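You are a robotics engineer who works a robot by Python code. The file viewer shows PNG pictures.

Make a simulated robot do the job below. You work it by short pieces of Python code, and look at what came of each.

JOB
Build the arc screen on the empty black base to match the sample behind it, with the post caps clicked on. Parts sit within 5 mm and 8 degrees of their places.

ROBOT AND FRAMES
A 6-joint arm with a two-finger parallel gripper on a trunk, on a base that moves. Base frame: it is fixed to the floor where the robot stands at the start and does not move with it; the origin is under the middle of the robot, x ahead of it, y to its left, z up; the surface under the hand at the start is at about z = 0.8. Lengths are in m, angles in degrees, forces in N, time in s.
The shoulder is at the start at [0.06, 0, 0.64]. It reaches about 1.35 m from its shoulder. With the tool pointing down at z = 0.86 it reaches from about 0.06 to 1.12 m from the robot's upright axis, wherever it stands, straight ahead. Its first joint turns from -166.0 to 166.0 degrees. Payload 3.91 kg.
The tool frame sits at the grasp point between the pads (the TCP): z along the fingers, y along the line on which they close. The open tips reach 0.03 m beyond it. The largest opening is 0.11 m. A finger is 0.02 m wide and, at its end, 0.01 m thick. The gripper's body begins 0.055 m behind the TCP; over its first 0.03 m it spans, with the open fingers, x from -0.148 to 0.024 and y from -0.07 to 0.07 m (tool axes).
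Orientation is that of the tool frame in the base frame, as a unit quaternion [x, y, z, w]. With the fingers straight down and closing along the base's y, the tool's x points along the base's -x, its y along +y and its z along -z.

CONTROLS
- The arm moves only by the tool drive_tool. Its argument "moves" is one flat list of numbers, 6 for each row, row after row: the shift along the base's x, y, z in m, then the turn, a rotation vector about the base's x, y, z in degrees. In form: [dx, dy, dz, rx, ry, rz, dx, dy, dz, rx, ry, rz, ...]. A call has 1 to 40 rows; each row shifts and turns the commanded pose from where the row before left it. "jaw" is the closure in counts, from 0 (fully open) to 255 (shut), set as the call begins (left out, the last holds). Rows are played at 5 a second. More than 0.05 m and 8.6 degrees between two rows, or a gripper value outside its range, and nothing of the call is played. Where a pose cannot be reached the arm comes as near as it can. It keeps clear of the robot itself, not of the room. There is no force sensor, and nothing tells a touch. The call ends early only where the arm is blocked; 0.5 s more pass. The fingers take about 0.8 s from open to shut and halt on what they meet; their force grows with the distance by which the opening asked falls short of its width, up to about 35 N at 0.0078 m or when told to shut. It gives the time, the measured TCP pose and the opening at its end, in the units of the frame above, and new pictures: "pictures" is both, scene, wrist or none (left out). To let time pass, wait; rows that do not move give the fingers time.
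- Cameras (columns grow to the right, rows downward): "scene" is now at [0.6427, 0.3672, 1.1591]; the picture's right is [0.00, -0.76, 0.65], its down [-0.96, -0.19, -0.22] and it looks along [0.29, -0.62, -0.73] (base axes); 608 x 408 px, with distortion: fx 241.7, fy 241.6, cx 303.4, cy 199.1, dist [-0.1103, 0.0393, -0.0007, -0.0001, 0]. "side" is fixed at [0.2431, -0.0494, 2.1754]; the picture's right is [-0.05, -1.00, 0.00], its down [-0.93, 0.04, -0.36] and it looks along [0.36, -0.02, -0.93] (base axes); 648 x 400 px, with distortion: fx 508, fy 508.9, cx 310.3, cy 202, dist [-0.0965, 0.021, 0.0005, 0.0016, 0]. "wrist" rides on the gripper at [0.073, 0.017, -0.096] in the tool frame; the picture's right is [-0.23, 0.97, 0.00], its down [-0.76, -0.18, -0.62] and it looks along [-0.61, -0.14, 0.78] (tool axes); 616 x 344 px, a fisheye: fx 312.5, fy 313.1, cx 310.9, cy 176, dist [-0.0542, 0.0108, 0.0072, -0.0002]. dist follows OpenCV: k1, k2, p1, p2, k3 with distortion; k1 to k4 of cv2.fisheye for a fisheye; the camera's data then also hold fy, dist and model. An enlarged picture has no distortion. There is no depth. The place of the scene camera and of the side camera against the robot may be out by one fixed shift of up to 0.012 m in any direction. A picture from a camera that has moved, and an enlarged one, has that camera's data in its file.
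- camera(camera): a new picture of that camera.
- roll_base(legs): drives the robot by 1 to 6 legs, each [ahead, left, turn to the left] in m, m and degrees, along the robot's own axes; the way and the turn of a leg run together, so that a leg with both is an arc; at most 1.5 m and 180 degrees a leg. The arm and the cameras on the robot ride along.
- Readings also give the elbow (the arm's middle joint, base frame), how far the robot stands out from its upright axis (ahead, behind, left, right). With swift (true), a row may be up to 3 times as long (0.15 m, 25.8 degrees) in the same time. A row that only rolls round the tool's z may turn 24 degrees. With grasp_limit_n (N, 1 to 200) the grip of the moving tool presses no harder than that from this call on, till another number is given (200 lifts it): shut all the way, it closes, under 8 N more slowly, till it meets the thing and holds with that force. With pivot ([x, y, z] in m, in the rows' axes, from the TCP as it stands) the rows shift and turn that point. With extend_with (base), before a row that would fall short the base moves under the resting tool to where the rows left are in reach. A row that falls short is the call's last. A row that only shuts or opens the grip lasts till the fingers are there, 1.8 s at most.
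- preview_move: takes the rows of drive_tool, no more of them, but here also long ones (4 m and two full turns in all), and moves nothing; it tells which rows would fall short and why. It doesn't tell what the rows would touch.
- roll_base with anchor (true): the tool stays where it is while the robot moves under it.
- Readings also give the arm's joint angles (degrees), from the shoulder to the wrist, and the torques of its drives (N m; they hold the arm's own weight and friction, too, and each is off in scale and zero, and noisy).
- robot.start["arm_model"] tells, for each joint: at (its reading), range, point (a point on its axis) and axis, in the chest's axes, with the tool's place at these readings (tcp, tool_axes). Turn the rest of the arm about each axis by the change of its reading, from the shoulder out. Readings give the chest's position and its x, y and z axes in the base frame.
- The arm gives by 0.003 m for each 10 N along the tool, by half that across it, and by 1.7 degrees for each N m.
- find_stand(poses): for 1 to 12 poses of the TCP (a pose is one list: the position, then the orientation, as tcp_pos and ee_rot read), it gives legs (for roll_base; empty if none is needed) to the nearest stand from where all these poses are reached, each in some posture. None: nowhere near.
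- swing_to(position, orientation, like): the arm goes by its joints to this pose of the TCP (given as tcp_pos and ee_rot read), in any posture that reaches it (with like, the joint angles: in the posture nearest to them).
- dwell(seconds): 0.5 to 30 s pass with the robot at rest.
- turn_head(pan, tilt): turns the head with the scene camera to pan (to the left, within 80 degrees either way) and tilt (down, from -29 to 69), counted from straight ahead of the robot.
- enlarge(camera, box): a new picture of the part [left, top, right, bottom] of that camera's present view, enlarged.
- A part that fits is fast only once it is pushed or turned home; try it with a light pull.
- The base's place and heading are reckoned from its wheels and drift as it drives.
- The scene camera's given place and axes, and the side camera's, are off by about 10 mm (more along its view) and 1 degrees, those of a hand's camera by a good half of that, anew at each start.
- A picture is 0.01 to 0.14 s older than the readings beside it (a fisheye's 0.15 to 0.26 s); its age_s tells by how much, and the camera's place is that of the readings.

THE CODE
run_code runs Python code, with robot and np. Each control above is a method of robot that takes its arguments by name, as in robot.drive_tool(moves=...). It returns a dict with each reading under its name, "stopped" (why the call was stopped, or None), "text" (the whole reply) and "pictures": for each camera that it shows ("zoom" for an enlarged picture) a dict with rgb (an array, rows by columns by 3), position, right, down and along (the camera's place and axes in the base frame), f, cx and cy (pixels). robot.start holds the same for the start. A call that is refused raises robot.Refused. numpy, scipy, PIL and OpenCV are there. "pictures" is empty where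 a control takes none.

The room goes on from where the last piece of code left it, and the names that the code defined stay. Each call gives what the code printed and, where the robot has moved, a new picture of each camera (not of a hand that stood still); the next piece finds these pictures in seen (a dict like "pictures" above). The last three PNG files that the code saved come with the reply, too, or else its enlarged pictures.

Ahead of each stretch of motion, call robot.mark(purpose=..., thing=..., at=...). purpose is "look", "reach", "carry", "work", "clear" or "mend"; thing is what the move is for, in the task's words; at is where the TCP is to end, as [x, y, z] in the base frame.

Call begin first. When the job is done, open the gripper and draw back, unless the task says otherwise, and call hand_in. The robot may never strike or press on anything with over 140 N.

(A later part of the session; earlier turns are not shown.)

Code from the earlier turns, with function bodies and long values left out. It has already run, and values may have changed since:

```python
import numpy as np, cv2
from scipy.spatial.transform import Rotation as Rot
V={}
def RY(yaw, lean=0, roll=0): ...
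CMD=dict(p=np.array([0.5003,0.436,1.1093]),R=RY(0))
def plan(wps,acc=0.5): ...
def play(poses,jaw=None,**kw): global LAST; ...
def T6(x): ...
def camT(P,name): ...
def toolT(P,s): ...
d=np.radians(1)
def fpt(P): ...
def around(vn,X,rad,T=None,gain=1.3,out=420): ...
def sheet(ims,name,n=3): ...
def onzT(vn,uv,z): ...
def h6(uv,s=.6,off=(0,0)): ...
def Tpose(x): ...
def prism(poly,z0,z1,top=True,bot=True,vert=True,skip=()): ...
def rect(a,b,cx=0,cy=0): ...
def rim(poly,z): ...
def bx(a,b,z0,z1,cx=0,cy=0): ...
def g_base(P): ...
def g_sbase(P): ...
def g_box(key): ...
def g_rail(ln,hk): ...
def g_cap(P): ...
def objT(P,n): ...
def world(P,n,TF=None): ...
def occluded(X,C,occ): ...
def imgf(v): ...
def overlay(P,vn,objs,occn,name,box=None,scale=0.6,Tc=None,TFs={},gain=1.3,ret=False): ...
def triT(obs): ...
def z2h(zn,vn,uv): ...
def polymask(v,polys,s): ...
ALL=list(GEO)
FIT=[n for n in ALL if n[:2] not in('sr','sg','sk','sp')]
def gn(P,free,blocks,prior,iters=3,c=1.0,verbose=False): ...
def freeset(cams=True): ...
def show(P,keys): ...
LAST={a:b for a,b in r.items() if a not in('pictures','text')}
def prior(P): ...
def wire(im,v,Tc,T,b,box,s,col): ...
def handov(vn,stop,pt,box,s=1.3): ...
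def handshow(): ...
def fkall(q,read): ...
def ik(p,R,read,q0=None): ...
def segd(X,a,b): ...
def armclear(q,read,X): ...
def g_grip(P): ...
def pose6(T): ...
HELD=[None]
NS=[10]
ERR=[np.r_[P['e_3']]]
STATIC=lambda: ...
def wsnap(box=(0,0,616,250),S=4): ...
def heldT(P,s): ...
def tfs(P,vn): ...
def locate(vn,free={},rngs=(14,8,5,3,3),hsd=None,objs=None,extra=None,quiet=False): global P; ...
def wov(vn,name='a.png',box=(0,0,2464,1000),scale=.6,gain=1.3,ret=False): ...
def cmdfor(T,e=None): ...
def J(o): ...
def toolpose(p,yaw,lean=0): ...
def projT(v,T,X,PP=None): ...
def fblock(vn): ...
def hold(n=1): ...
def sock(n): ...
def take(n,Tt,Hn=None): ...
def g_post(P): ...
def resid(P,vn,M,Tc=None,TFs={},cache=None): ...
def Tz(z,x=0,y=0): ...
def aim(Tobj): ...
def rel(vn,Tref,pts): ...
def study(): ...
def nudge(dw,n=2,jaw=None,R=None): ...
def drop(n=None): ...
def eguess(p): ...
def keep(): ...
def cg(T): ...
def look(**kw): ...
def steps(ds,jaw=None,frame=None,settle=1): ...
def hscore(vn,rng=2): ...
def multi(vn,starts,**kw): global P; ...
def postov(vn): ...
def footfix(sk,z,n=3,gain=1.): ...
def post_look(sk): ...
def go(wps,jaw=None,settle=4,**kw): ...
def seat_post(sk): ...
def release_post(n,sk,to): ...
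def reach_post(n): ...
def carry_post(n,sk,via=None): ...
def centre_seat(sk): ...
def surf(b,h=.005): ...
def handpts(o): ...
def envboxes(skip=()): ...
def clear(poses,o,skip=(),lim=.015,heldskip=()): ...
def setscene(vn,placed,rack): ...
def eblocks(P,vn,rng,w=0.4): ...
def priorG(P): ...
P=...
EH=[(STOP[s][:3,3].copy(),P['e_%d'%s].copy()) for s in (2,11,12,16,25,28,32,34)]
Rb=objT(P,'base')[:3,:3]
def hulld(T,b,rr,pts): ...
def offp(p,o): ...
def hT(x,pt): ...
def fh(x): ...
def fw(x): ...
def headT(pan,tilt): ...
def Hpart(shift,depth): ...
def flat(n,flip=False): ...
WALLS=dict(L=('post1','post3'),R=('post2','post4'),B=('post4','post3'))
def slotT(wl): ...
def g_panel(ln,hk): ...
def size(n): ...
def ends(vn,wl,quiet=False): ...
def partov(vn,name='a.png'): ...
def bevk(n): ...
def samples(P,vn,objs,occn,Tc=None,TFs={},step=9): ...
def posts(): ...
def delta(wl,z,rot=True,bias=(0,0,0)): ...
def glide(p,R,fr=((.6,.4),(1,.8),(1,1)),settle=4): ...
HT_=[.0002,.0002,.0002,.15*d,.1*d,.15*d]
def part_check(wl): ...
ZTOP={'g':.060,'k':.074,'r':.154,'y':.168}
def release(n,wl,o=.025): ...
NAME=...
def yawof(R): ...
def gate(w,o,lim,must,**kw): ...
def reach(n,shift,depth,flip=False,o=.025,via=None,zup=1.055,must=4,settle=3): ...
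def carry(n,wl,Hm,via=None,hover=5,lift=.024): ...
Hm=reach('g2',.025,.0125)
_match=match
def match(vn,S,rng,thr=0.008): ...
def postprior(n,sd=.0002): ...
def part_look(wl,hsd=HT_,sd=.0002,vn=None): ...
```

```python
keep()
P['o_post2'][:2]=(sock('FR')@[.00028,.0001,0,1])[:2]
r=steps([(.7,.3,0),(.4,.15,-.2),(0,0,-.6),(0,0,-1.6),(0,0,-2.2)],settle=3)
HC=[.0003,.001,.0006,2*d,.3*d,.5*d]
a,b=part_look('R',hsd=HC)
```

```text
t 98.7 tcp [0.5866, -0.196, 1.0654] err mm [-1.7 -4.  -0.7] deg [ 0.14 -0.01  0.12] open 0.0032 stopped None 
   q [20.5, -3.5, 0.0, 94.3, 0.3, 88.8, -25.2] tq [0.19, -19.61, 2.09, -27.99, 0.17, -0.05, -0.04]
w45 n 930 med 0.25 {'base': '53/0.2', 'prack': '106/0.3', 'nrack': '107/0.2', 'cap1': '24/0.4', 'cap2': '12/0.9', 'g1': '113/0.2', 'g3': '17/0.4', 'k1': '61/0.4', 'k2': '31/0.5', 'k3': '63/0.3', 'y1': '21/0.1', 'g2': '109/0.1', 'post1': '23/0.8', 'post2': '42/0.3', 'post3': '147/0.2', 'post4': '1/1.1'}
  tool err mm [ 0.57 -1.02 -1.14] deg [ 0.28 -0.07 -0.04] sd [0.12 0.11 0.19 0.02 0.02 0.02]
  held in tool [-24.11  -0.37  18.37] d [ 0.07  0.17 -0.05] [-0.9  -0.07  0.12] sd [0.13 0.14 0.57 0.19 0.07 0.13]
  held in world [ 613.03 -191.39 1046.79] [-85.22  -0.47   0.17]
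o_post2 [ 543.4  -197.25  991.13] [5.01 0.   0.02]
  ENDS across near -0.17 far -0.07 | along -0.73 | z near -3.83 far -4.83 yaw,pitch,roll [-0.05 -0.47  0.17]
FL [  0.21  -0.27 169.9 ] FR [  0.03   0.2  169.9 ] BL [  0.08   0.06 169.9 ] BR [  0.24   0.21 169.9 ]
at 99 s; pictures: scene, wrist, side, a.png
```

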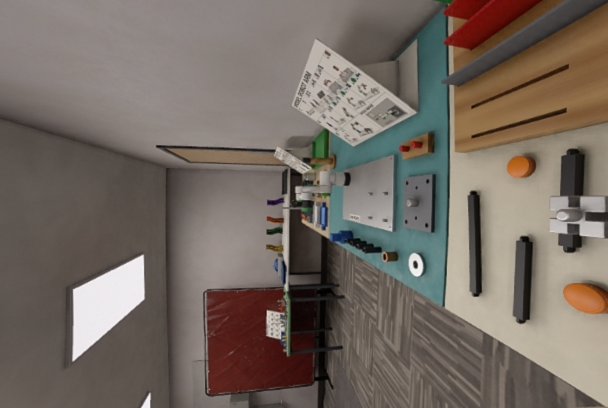

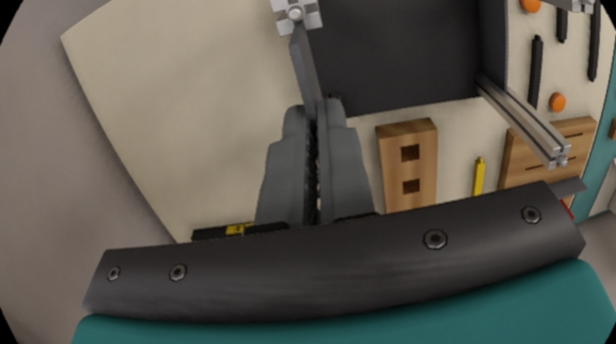

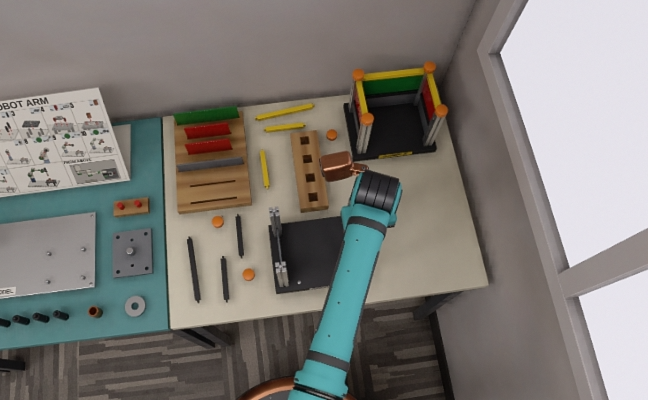

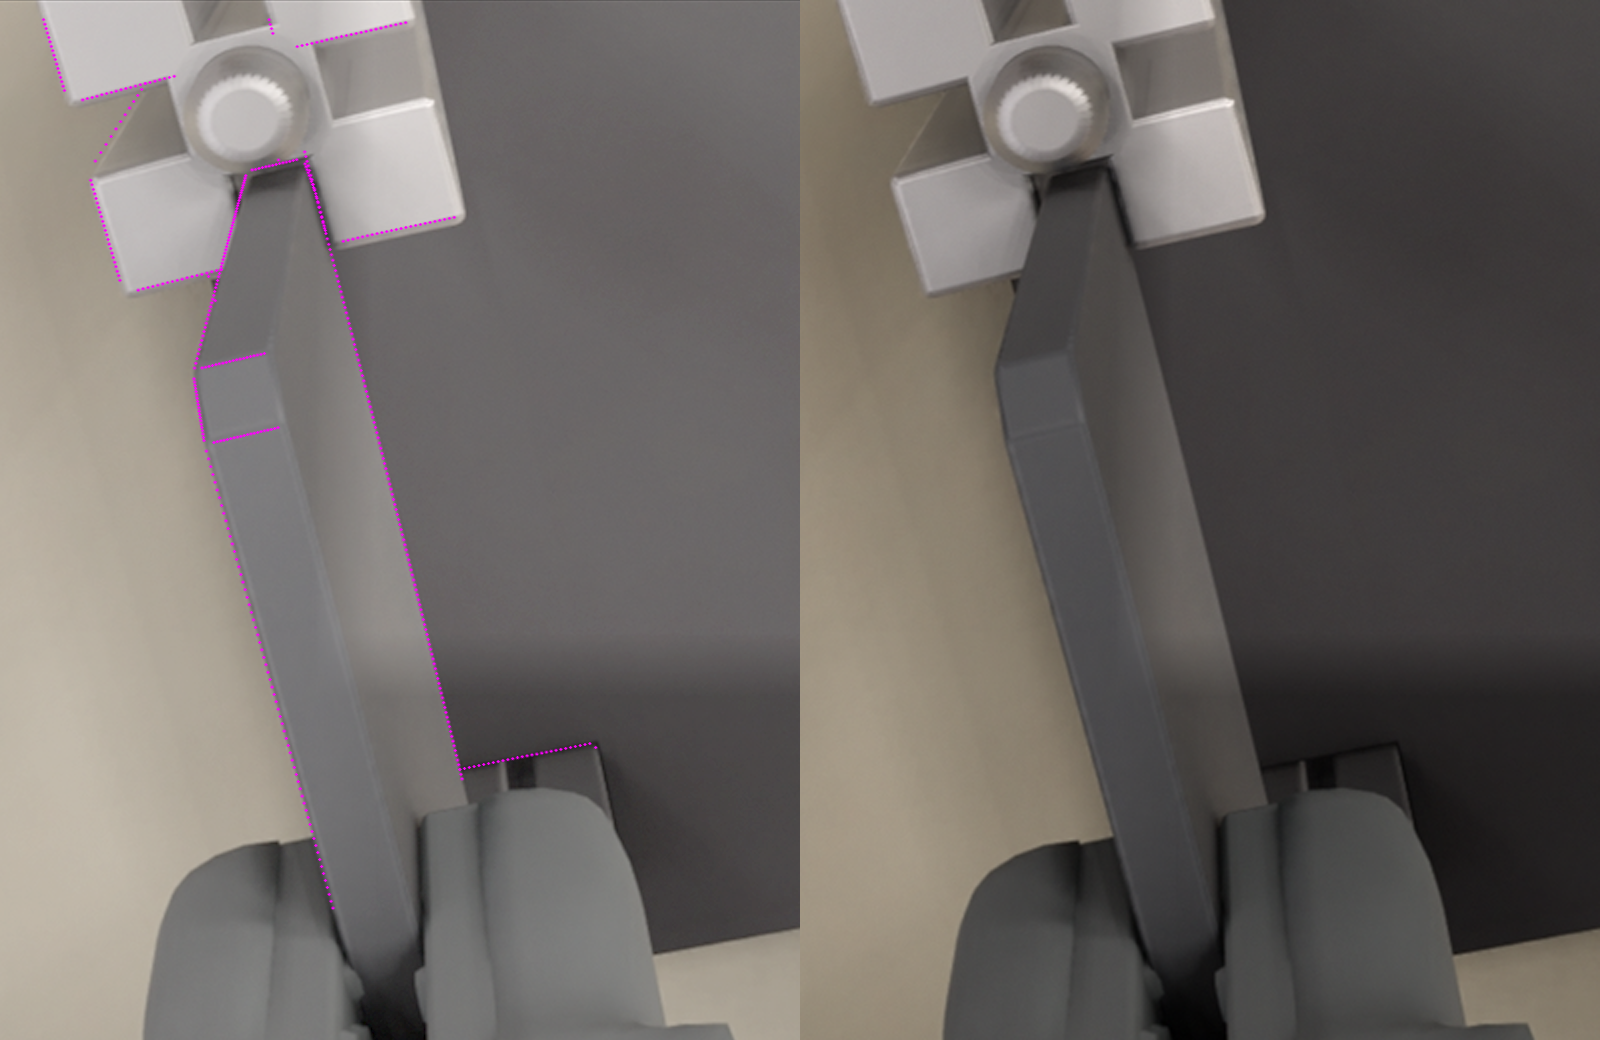

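```python
def lower(n,wl,znow,press=.5,along=0):
    l,h=size(n);zt=ZTOP['r' if n=='gr' else n[0]]*1000-h*1000-169.9   # lower edge's place against the post tops
    dz=(zt+.3-znow-press)/1000;S_=slotT(wl)
    p1=CMD['p']+[0,0,dz]+S_[:3,1]*along/1000
    w=[dict(p=p1+[0,0,min(.012,-dz*.6)],v=.1),dict(p=p1,v=.025)]
    gate(w,LAST['opening'],.012,2.5,heldskip=ALL+['table'],skip=(n,))
    robot.mark(purpose='carry',thing=NAME[n],at=list(p1))
    tq0=np.array(LAST['joint torques']);r=go(w,settle=3)
    vn=wsnap();locate(vn,hsd=HT_,rngs=(12,8,6,4,3,3));a,b=ends(vn,wl);wov(vn);print('   aim z',round(zt,1));return a,b
P['h']=np.r_[.00009,.00024,0,np.radians([-.44,-.04,.16])];P['o_post2'][:2]=(sock('FR')@[.00028,.00015,0,1])[:2]
a,b=lower('g2','R',-4.3,along=.4)
```

```text
clear {'rail-post2': (8.8, 0.89), 'body-post2': (6.7, 1.0), 'head-post4': (7.7, 1.0), 'wbrk-post2': (6.9, 1.0)}
t 101.6 tcp [0.5872, -0.1957, 0.9007] err mm [-1.5 -3.7  0.4] deg [ 0.02 -0.01  0.12] open 0.0032 stopped None 
   q [20.3, -2.2, 0.0, 110.3, 0.2, 71.5, -25.1] tq [-0.26, -21.61, 1.88, -27.29, 0.53, 0.04, -0.07]
w46 n 195 med 0.35 {'base': '28/0.8', 'nrack': '3/0.3', 'cap1': '4/0.7', 'g1': '81/0.4', 'post1': '14/1.7', 'post2': '34/0.2', 'post3': '31/0.2'}
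  tool err mm [ 0.19 -0.7  -0.02] deg [ 0.25 -0.11 -0.  ] sd [0.06 0.05 0.18 0.04 0.04 0.03]
  held in tool [-24.18  -0.39  18.32] d [0.09 0.24 0.  ] [-0.44 -0.04  0.16] sd [0.2  0.2  0.2  0.15 0.1  0.15]
  held in world [ 613.13 -191.05  882.18] [-85.15   0.02   0.16]
  ENDS across near -0.48 far -0.48 | along -0.21 | z near -168.97 far -168.93 yaw,pitch,roll [-0.    0.02  0.16]
   aim z -169.9
at 102 s; pictures: scene, wrist, side, a.png
```

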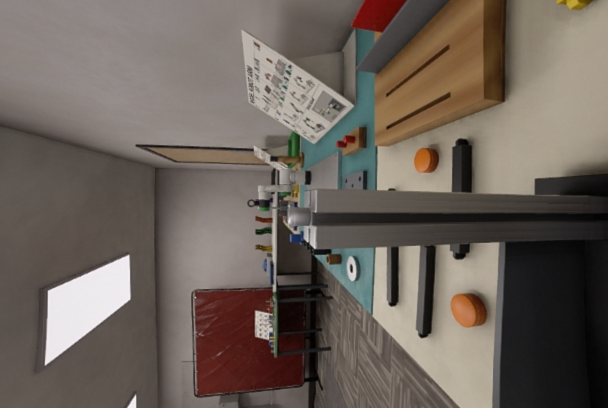

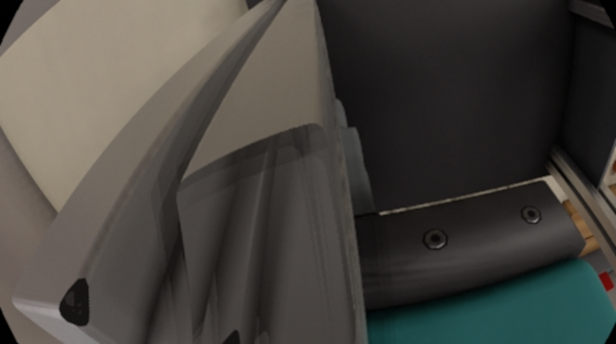

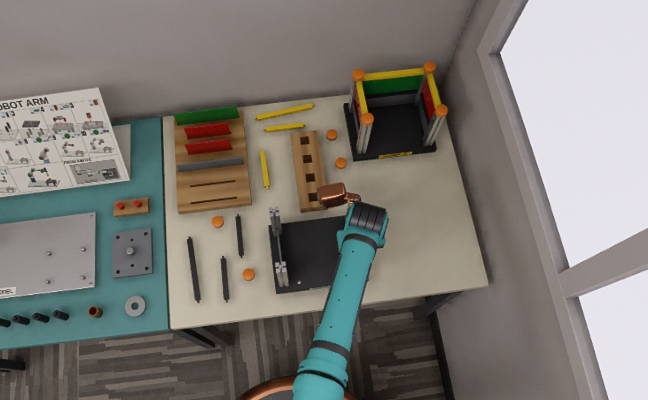

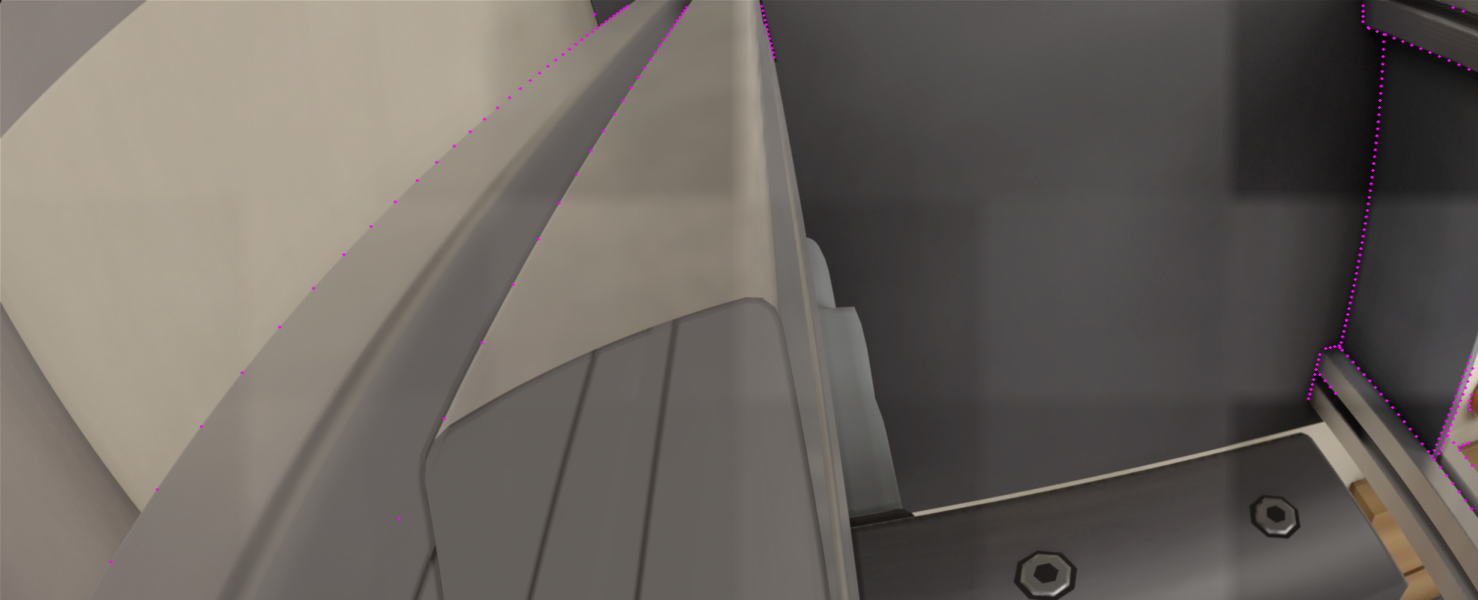

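```python
def carry(n,wl,Hm,via=None,hover=5,lift=.024,bias=(0,0,0)):
    r=play(hold(),jaw=255)
    assert .002<r['opening']<.016,r['opening']
    Hn=Hpart(-Hm[0,3],.03-Hm[2,3]);Hn[1,3]=-.0003;take(n,None,Hn);l,h=size(n)
    c=cg(slotT(wl)@Tz(h+hover/1000)@np.linalg.inv(Hn));c['p']=c['p']+np.array(bias)/1000;p0=CMD['p'];y0,y1=yawof(CMD['R']),yawof(c['R'])
    zc=c['p'][2]+.028
    mid=np.r_[p0[:2]+(c['p'][:2]-p0[:2])*.35,zc+.005] if via is None else np.r_[via,zc+.005]
    near=c['p']+[0,0,.028];u=mid-near;u*=.035/np.linalg.norm(u)
    w=[dict(p=p0+[0,0,lift],v=.08),dict(p=np.r_[p0[:2],max(p0[2]+.1,zc-.1)],b=.04),dict(p=mid,R=RY(y0+(y1-y0)*.4),b=.06),dict(p=near+u,R=RY(y1-(y1-y0)*.04)),dict(p=near,R=c['R'],b=.014,v=.08),dict(c,v=.025)]
    gate(w,r['opening'],.012,1.0,heldskip=('nrack','table'),skip=('table',))
    robot.mark(purpose='carry',thing=NAME[n],at=list(c['p']-[0,0,.175-ZTOP['r' if n=='gr' else n[0]]+h]))
    r=go(w,settle=3)
    ERR[0]=eguess(CMD['p']);a,b=part_look(wl,hsd=[.0005,.001,.0004,1*d,1*d,1*d]);return a,b
release('g2','R')
Hm=reach('g3',.055,.013)
a,b=carry('g3','B',Hm)
```

```text
t 102.2 tcp [0.587, -0.1952, 0.9005] err mm [-1.7 -3.2  0.2] deg [0.02 0.1  0.12] open 0.0253 stopped None 
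   q [20.3, -2.2, 0.0, 110.3, 0.2, 71.5, -25.1] tq [0.45, -19.64, 2.07, -27.42, 0.28, -0.07, -0.06]
   clear {'head-post4': (7.7, 0.0), 'rail-post2': (8.8, 0.03), 'body-post2': (6.7, 0.0), 'wbrk-post2': (6.9, 0.0), 'fing-g2': (9.1, 0.0)}
t 108.0 tcp [0.8758, 0.1434, 0.8802] err mm [-2.2 -2.7  1.1] deg [-0.06  0.02  0.12] open 0.0253 stopped None 
   q [-10.1, 23.5, 0.0, 79.2, -0.3, 77.0, -84.9] tq [0.3, -44.9, 2.19, -27.38, 0.2, 0.16, -0.03]
   tool err [-1.98  1.41  0.35] [-0.12  0.11  0.01] part in tool [-53.89  -1.66  16.93] yaw -0.19 med 0.45
t 108.6 tcp [0.8759, 0.1439, 0.8799] err mm [-2.1 -2.2  0.8] deg [-0.06  0.02 -0.05] open 0.0032 stopped None 
   q [-10.1, 23.5, 0.0, 79.2, -0.3, 77.0, -84.8] tq [1.24, -45.54, 2.0, -27.43, 0.2, 0.31, -0.1]
   clear {'held-post3': (2.0, 1.0), 'held-post4': (1.9, 1.0)}
t 114.0 tcp [0.6765, -0.1426, 1.0729] err mm [-2.4 -2.9  0.4] deg [0.12 0.01 0.04] open 0.0031 stopped None 
   q [13.1, 3.6, 0.0, 85.8, 0.1, 90.4, -108.2] tq [-0.03, -26.82, 2.22, -27.8, 0.27, 0.05, -0.04]
w48 n 1140 med 0.24 {'base': '45/0.5', 'sbase': '98/0.9', 'prack': '234/0.2', 'nrack': '83/0.1', 'scap1': '18/0.9', 'cap2': '24/0.1', 'cap3': '24/0.4', 'cap4': '24/0.5', 'g1': '93/0.3', 'r1': '6/0.7', 'r2': '4/1.4', 'gr': '18/0.4', 'y1': '68/0.2', 'y2': '50/0.2', 'y3': '92/0.2', 'sy1': '4/0.2', 'g3': '93/0.1', 'post1': '106/0.2', 'post2': '28/0.6', 'post4': '28/0.3'}
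  tool err mm [ 0.47 -2.85  0.57] deg [0.19 0.04 0.06] sd [0.12 0.1  0.1  0.02 0.02 0.01]
  held in tool [-54.87  -0.32  16.89] d [0.02 0.98 0.03] [ 0.27 -0.09  0.09] sd [0.21 0.11 0.39 0.14 0.07 0.14]
  held in world [ 674.8   -87.79 1056.45] [ 5.22  0.5  -0.07]
o_post4 [ 683.12 -185.37  991.13] [ 4.87  0.   -0.03]
  ENDS across near 0.62 far -0.46 | along -1.45 | z near 4.52 far 6.11 yaw,pitch,roll [ 0.34  0.5  -0.07]
FL [  0.21  -0.27 169.9 ] FR [  0.28   0.15 169.9 ] BL [  0.08   0.06 169.9 ] BR [  0.24   0.26 169.9 ]
at 114 s; pictures: scene, wrist, side, a.png
```

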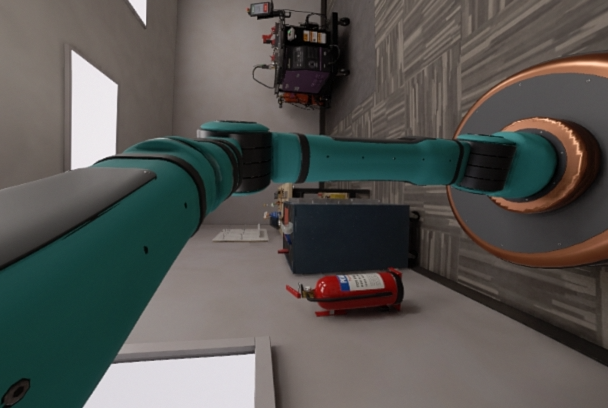

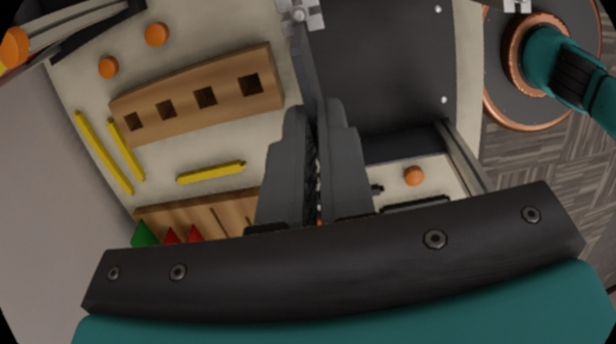

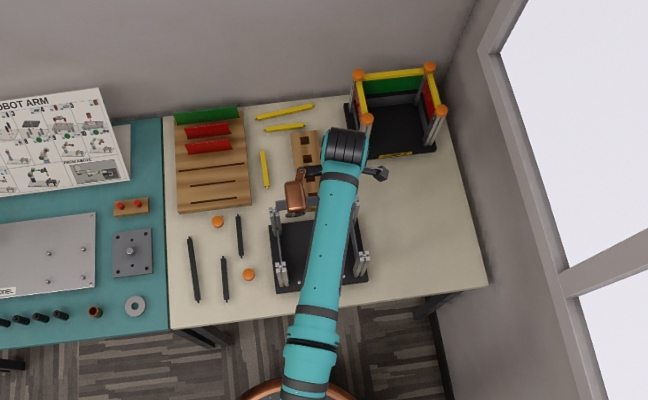

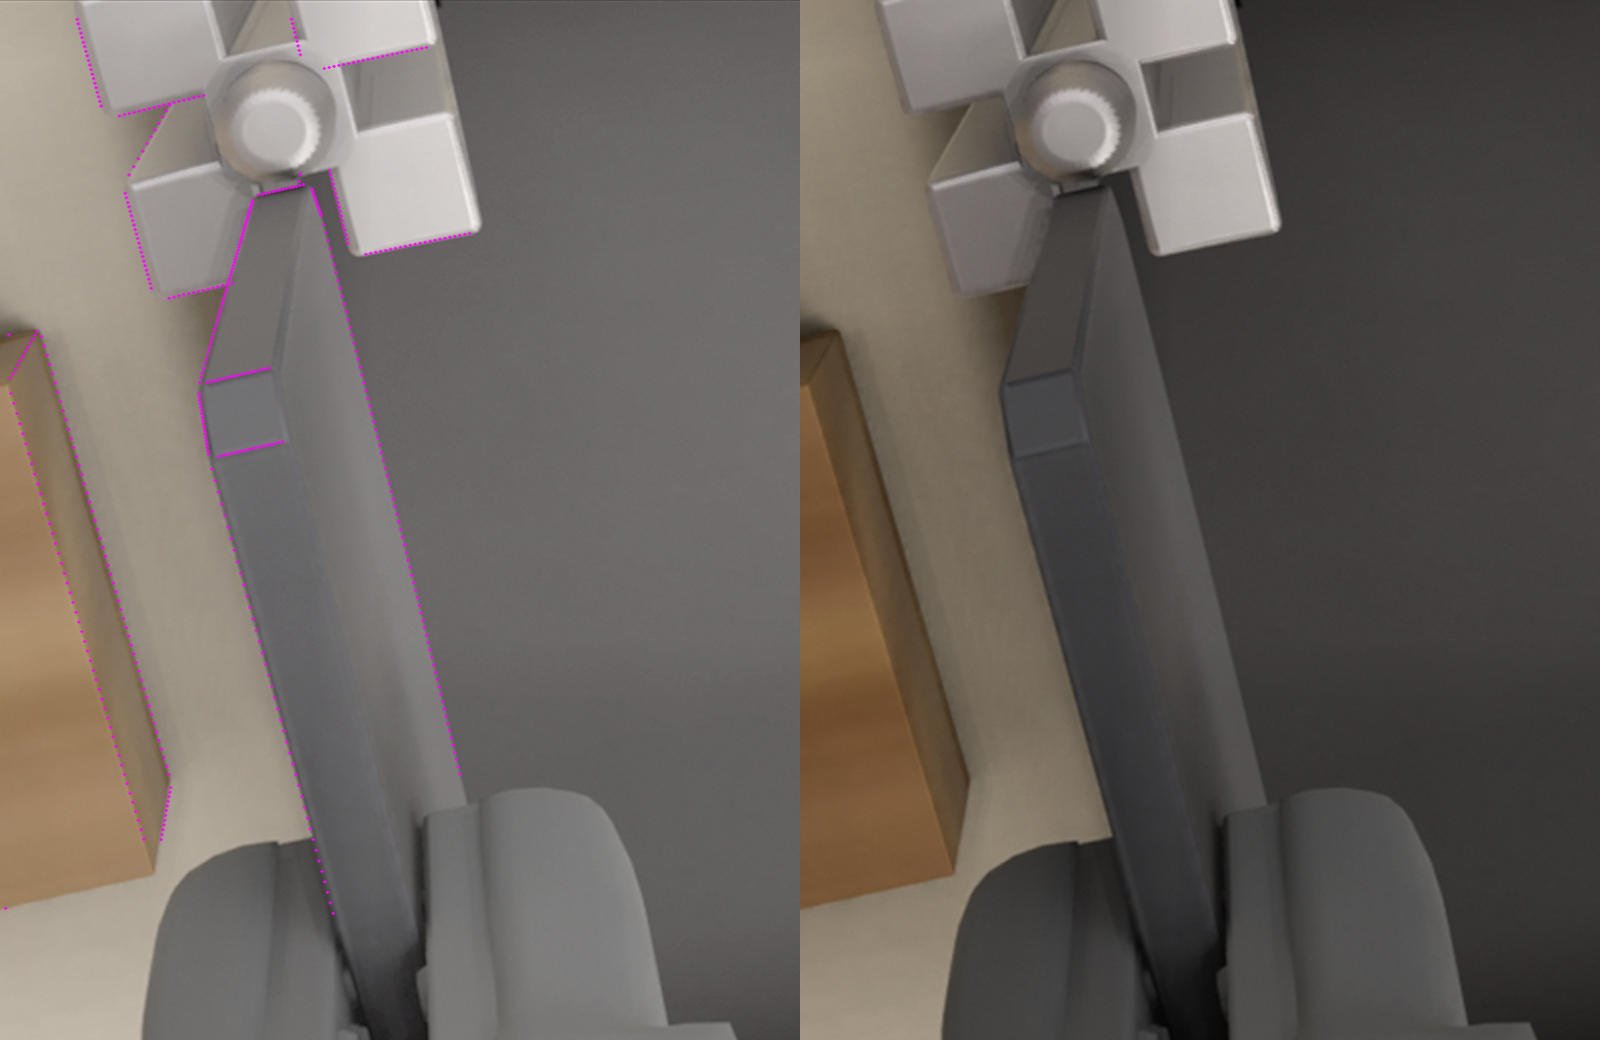

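```python
r=glide(*delta('B',1.2,bias=(0,-1.6,0)))
a,b=part_look('B')
```

```text
t 115.4 tcp [0.6773, -0.1415, 1.0696] err mm [-1.  -2.3  0.7] deg [-0.03  0.02 -0.11] open 0.0031 stopped None 
   q [12.9, 3.4, 0.0, 86.4, -0.4, 89.9, -107.5] tq [0.55, -26.46, 2.18, -27.48, 0.19, 0.16, -0.02]
w49 n 1132 med 0.29 {'base': '47/0.4', 'sbase': '99/0.7', 'prack': '232/0.3', 'nrack': '82/0.1', 'scap1': '17/0.9', 'cap2': '24/0.1', 'cap3': '24/0.3', 'cap4': '24/0.5', 'g1': '94/0.3', 'r1': '2/0.8', 'gr': '14/0.7', 'y1': '68/0.2', 'y2': '52/0.3', 'y3': '92/0.5', 'sy1': '3/0.6', 'g3': '92/0.1', 'post1': '104/0.2', 'post2': '23/0.6', 'post4': '39/0.7'}
  tool err mm [ 0.22 -1.36  0.38] deg [ 0.1   0.11 -0.09] sd [0.12 0.1  0.1  0.02 0.02 0.01]
  held in tool [-54.88  -0.31  16.89] d [0.01 0.99 0.03] [ 0.26 -0.08  0.1 ] sd [0.12 0.07 0.19 0.1  0.05 0.09]
  held in world [ 674.4   -85.95 1052.07] [ 4.74 -0.09  0.01]
o_post4 [ 682.82 -185.42  991.13] [ 4.87  0.   -0.03]
  ENDS across near -0.15 far -0.03 | along -0.18 | z near 1.07 far 0.79 yaw,pitch,roll [-0.04 -0.09  0.01]
FL [  0.21  -0.27 169.9 ] FR [  0.28   0.15 169.9 ] BL [  0.08   0.06 169.9 ] BR [ -0.06   0.23 169.9 ]
at 115 s; pictures: scene, wrist, side, a.png
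```

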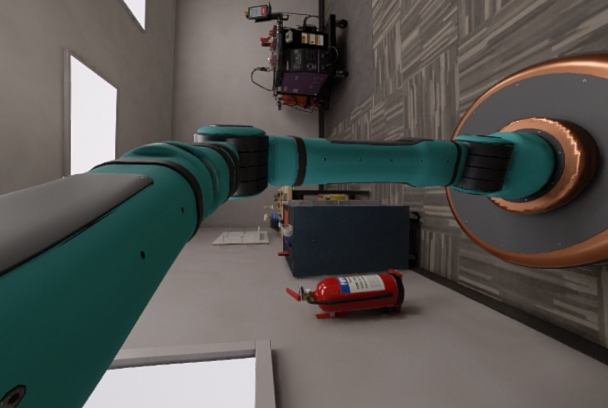

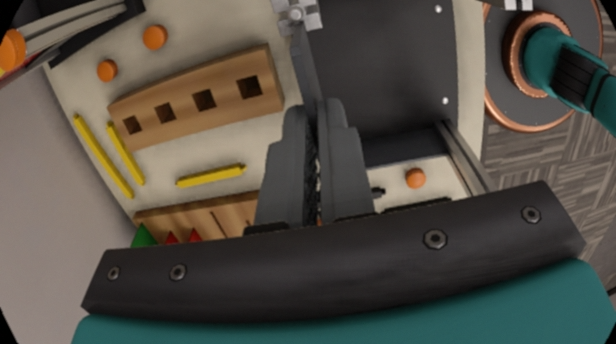

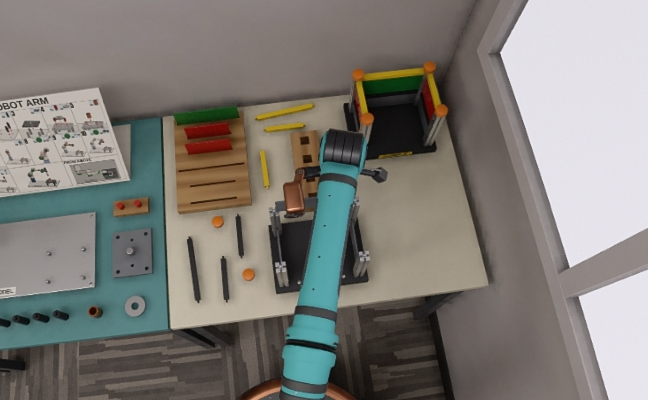

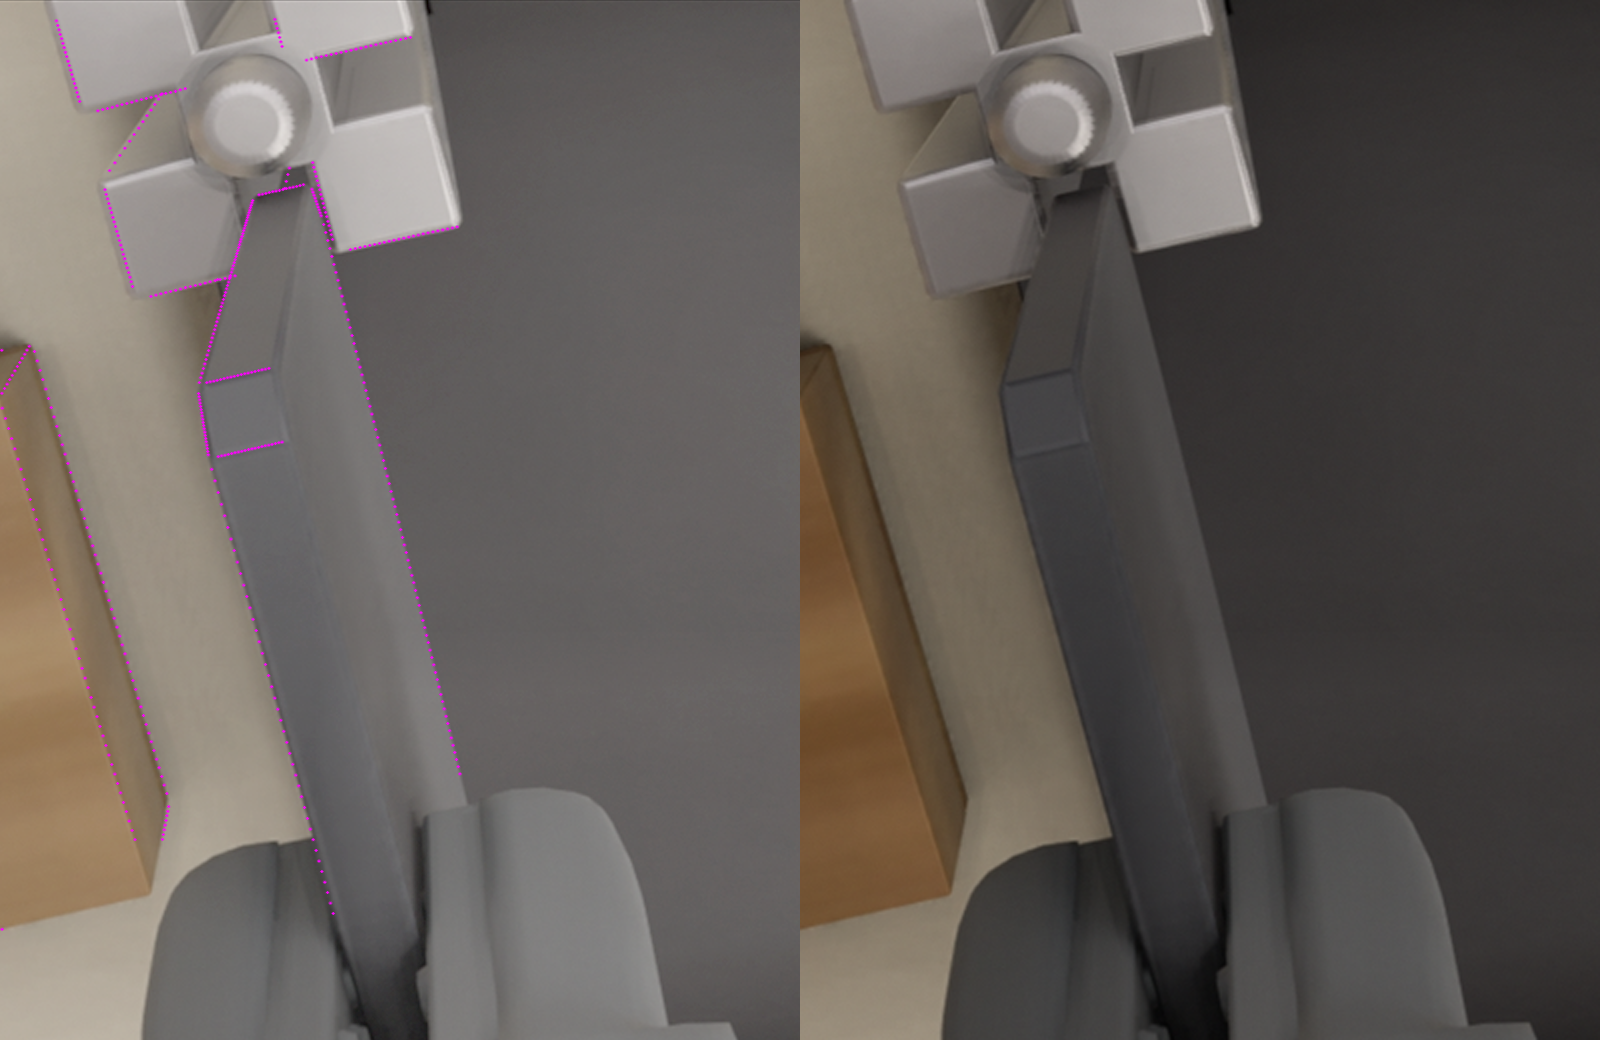

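```python
P['o_post4'][:2]=(sock('BR')@[.00024,.00024,0,1])[:2]
def part_look(wl,hsd=HT_,vn=None):
    n=WALLS[wl][0];vn=vn or wsnap();locate(vn,hsd=hsd,objs=[k for k in FIT if k!=n],rngs=(14,10,7,5,4,3,3));a,b=ends(vn,wl);partov(vn)
    # direct check on the near post: offsets of its strong edges, mm
    S=samples(P,vn,[n],ALL+['grip'],TFs=tfs(P,vn))
    if n in S:
        M=_match(vn,S,6,.05)
        if n in M:
            M=M[n];k=np.linalg.norm(objT(P,n)[:3,3]-camT(P,vn)[:3,3])/V[vn]['f']*1000
            print('  near post edges (right+/down+ in picture, mm):',[('x' if abs(M['n'][M['I']==i][0,0])>.8 else 'y' if abs(M['n'][M['I']==i][0,1])>.9 else 'd',int(i),int((M['I']==i).sum()),round(float(np.median((M['off']*np.sign(M['n'][np.arange(len(M['n'])),np.abs(M['n']).argmax(1)]))[M['I']==i])*k),2)) for i in np.unique(M['I']) if (M['I']==i).sum()>2])
    return a,b
a,b=part_look('B',vn='w49')
```

```text
w49 n 1093 med 0.25 {'base': '48/0.5', 'sbase': '99/0.8', 'prack': '232/0.2', 'nrack': '81/0.2', 'scap1': '17/1.0', 'cap2': '24/0.1', 'cap3': '24/0.3', 'cap4': '24/0.5', 'g1': '94/0.3', 'r1': '2/0.7', 'gr': '14/0.6', 'y1': '68/0.2', 'y2': '52/0.2', 'y3': '92/0.4', 'sy1': '3/0.4', 'g3': '92/0.1', 'post1': '104/0.2', 'post2': '23/0.6'}
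  tool err mm [ 0.02 -1.35  0.29] deg [ 0.1   0.08 -0.1 ] sd [0.14 0.11 0.1  0.02 0.02 0.01]
  held in tool [-54.88  -0.3   16.89] d [-0.    0.99  0.03] [ 0.26 -0.08  0.11] sd [0.12 0.07 0.19 0.1  0.05 0.09]
  held in world [ 674.22  -85.93 1051.98] [ 4.73 -0.08 -0.02]
  ENDS across near -0.62 far -0.16 | along -0.15 | z near 0.98 far 0.72 yaw,pitch,roll [-0.15 -0.08 -0.02]
  near post edges (right+/down+ in picture, mm): [('y', 1, 3, 0.08), ('x', 8, 3, 0.06), ('y', 12, 3, -0.43), ('x', 22, 5, 0.58), ('y', 23, 7, 0.07), ('y', 34, 6, -0.1)]
at 115 s; pictures: a.png
```

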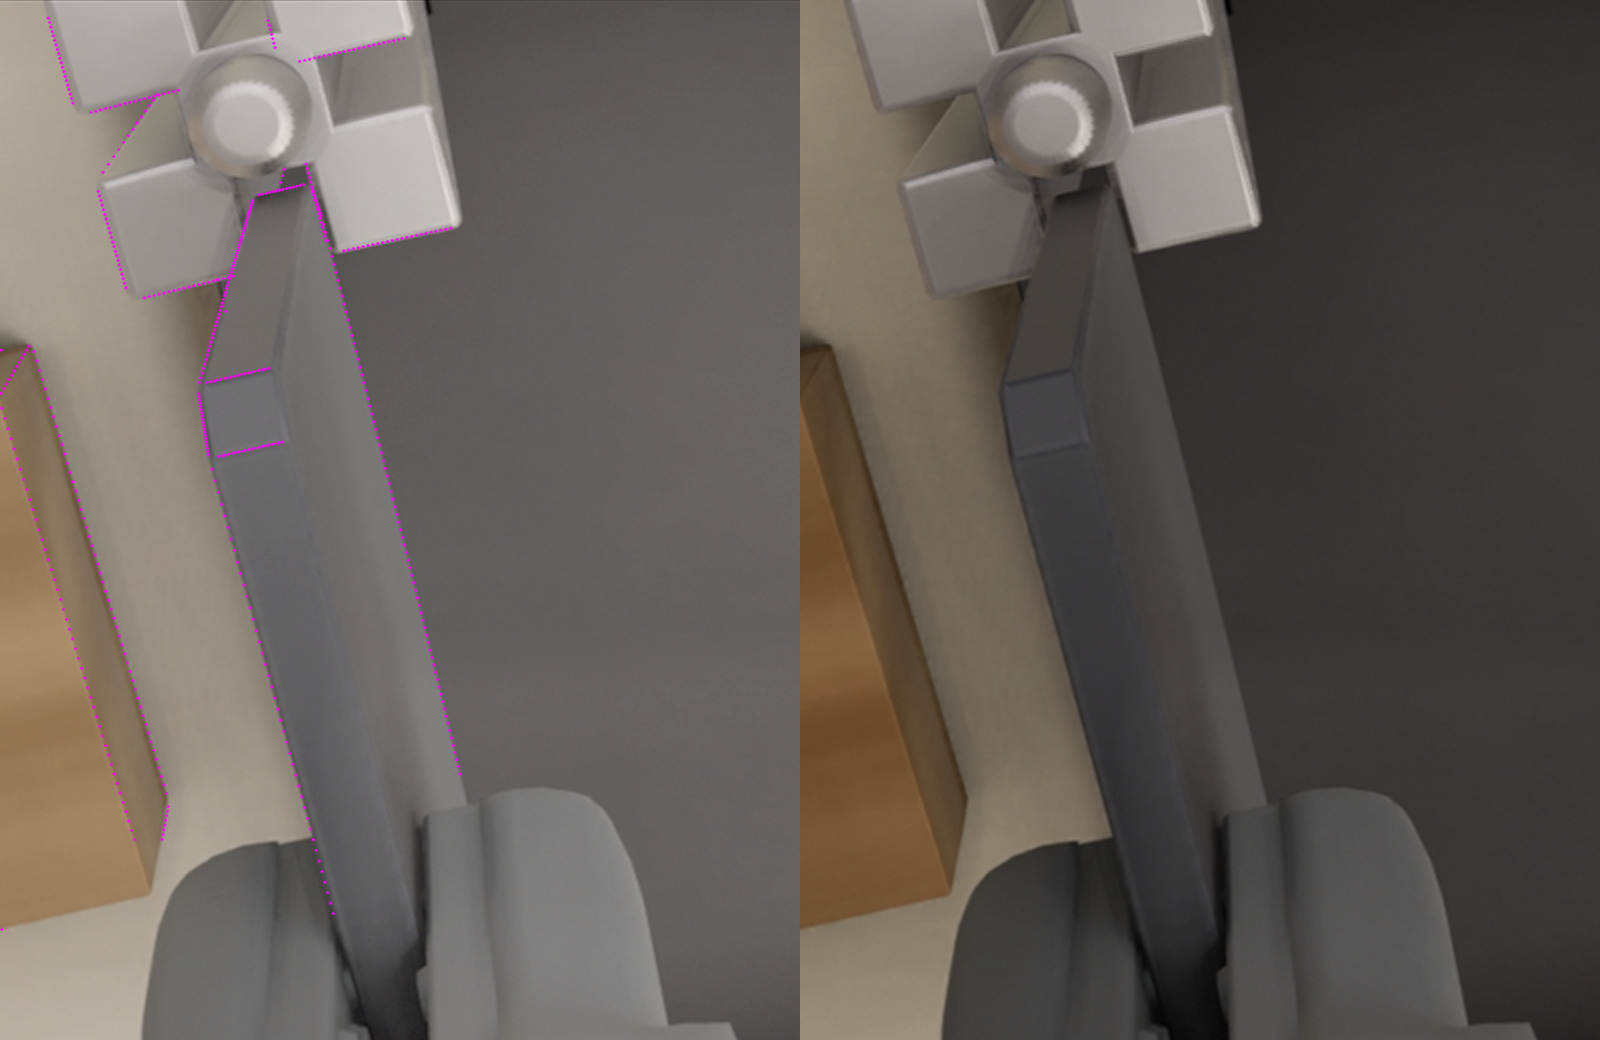

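```python
keep()
r=glide(CMD['p']+Rb@[.00045,-.0002,-.0002],Rot.from_euler('z',.03,degrees=True)*CMD['R'],fr=((1,1),))
a,b=part_look('B')
```

```text
t 116.5 tcp [0.6772, -0.1415, 1.0696] err mm [-1.6 -2.1  0.9] deg [-0.03  0.02 -0.14] open 0.0031 stopped None 
   q [12.8, 3.5, 0.0, 86.3, -0.4, 89.9, -107.4] tq [0.36, -26.53, 2.29, -27.97, 0.2, 0.16, -0.03]
w50 n 1097 med 0.25 {'base': '47/0.5', 'sbase': '99/0.8', 'prack': '233/0.2', 'nrack': '81/0.2', 'scap1': '17/0.9', 'cap2': '24/0.1', 'cap3': '24/0.3', 'cap4': '24/0.4', 'g1': '96/0.3', 'r1': '2/0.7', 'gr': '14/0.5', 'y1': '68/0.2', 'y2': '52/0.2', 'y3': '93/0.3', 'sy1': '3/0.3', 'g3': '93/0.1', 'post1': '106/0.2', 'post2': '21/0.5'}
  tool err mm [ 0.64 -0.8  -0.13] deg [ 0.11  0.08 -0.13] sd [0.14 0.11 0.1  0.02 0.02 0.01]
  held in tool [-54.89  -0.3   16.89] d [-0.    1.    0.03] [ 0.27 -0.08  0.11] sd [0.12 0.07 0.19 0.1  0.05 0.08]
  held in world [ 675.3   -85.54 1051.36] [ 4.73 -0.07 -0.01]
  ENDS across near 0.49 far 0.94 | along 0.16 | z near 0.34 far 0.12 yaw,pitch,roll [-0.14 -0.07 -0.01]
  near post edges (right+/down+ in picture, mm): [('y', 1, 3, 0.08), ('x', 8, 3, 0.03), ('y', 12, 4, -0.45), ('x', 22, 5, 0.55), ('y', 23, 7, 0.05), ('y', 34, 5, -0.12)]
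at 117 s; pictures: scene, wrist, side, a.png
```

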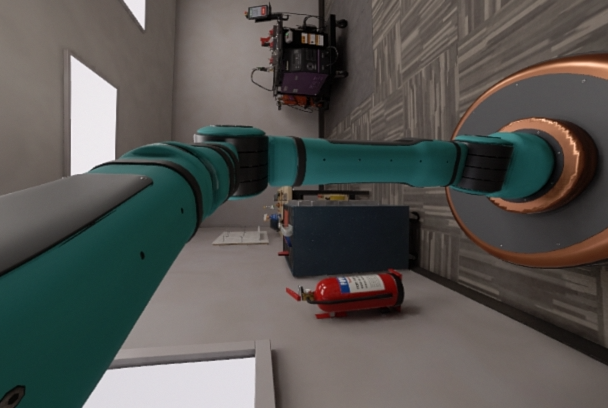

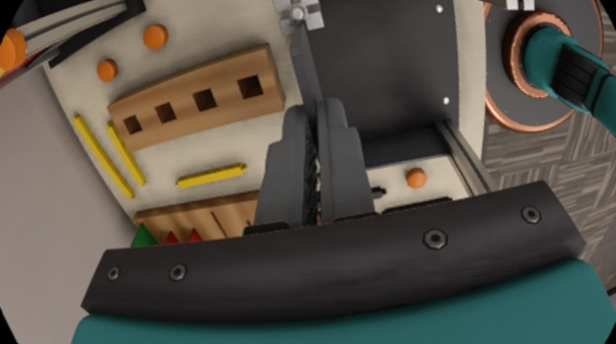

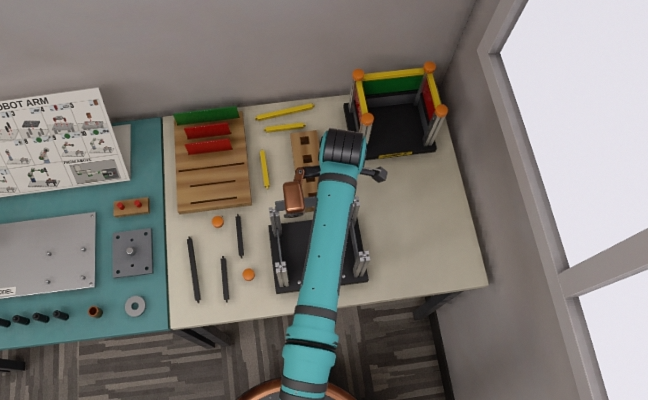

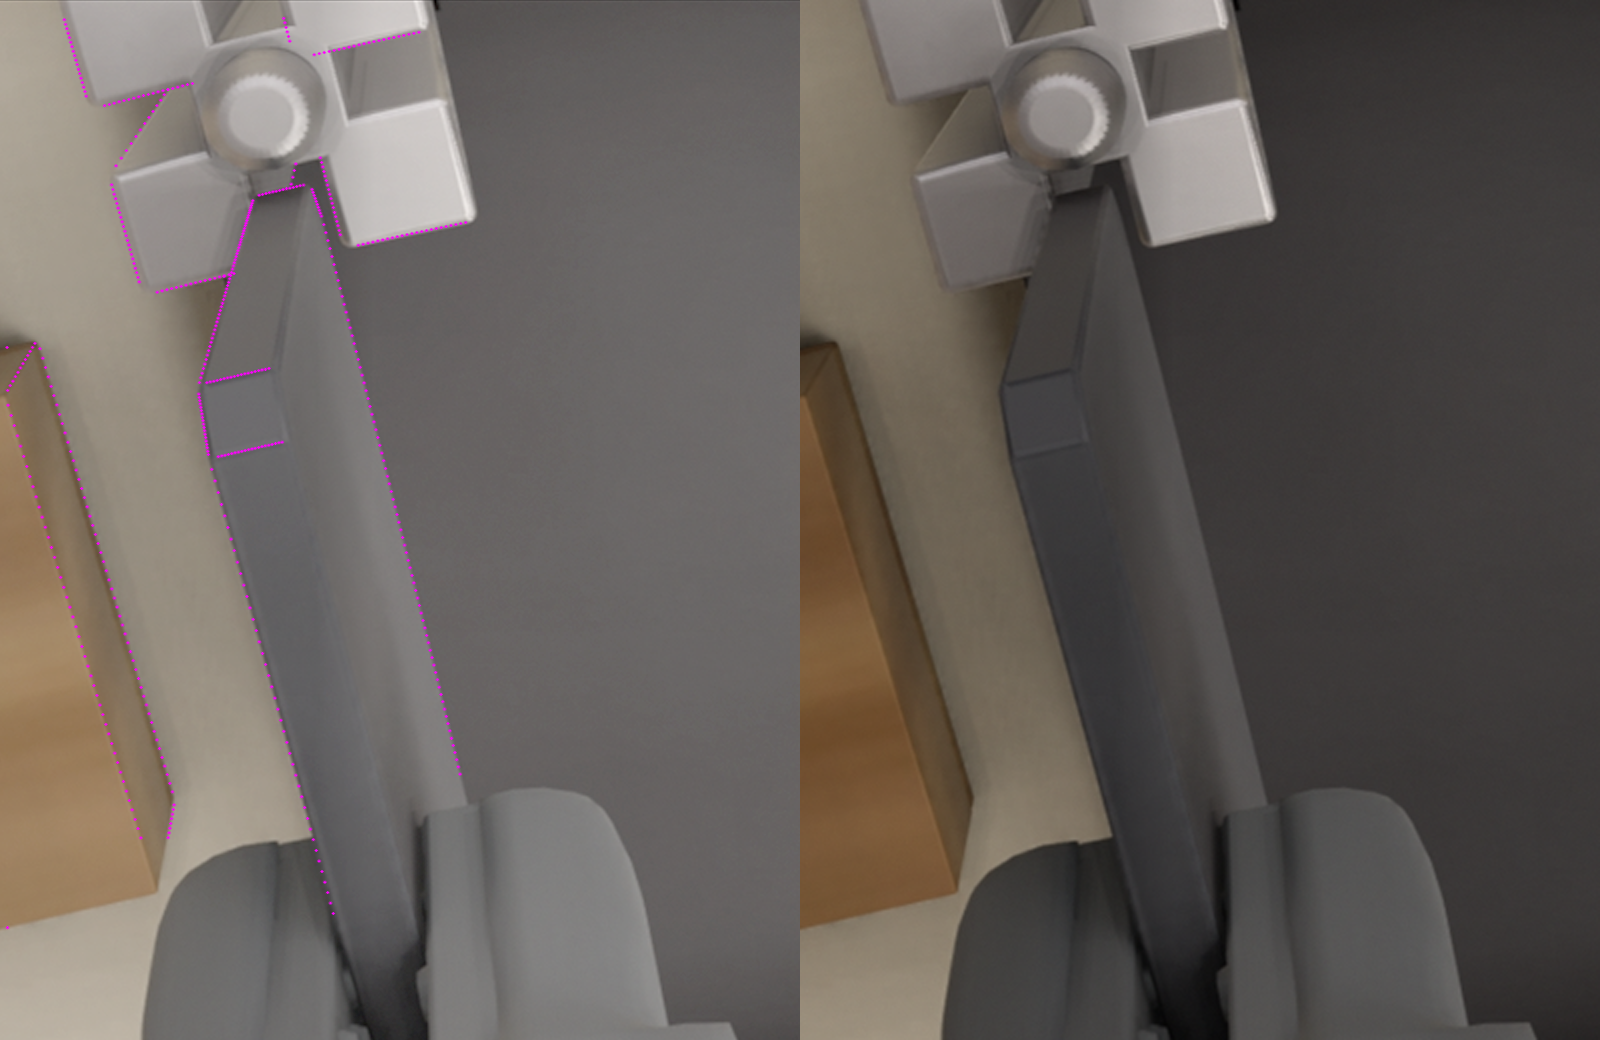

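```python
p0=CMD['p'].copy();R1=Rot.from_euler('z',.12,degrees=True)*CMD['R'];dv=Rb@[-.00005,-.0003,0]
r=play([(p0+dv*.5+[0,0,.0016],CMD['R']),(p0+dv+[0,0,.0016],R1),(p0+dv+[0,0,.001],R1)]+[(p0+dv+[0,0,.0004],R1)]*5)
a,b=part_look('B')
```

```text
t 118.2 tcp [0.6769, -0.1431, 1.0695] err mm [-1.9 -3.4  0.4] deg [-0.12  0.1   0.23] open 0.0031 stopped None 
   q [12.9, 3.4, 0.0, 86.3, -0.5, 90.0, -108.0] tq [0.66, -27.05, 1.58, -27.78, 0.26, 0.26, -0.06]
w51 n 1097 med 0.25 {'base': '46/0.5', 'sbase': '99/0.9', 'prack': '232/0.2', 'nrack': '84/0.2', 'scap1': '17/0.8', 'cap2': '24/0.1', 'cap3': '24/0.4', 'cap4': '24/0.4', 'g1': '92/0.3', 'r1': '2/0.7', 'gr': '14/0.6', 'y1': '67/0.2', 'y2': '51/0.2', 'y3': '92/0.3', 'sy1': '3/0.4', 'g3': '93/0.1', 'post1': '104/0.2', 'post2': '29/0.5'}
  tool err mm [-0.19 -1.98 -0.11] deg [0.04 0.15 0.24] sd [0.13 0.1  0.1  0.02 0.02 0.01]
  held in tool [-54.9   -0.29  16.89] d [-0.01  1.    0.03] [ 0.28 -0.08  0.12] sd [0.12 0.07 0.19 0.1  0.05 0.09]
  held in world [ 673.95  -87.07 1051.72] [ 5.24 -0.12  0.06]
  ENDS across near -0.25 far -1.41 | along -1.31 | z near 0.78 far 0.40 yaw,pitch,roll [ 0.36 -0.12  0.06]
  near post edges (right+/down+ in picture, mm): [('y', 1, 3, 0.1), ('y', 12, 4, -0.24), ('x', 22, 5, 0.6), ('y', 23, 7, 0.07), ('y', 34, 6, -0.08)]
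at 118 s; pictures: scene, wrist, side, a.png
```

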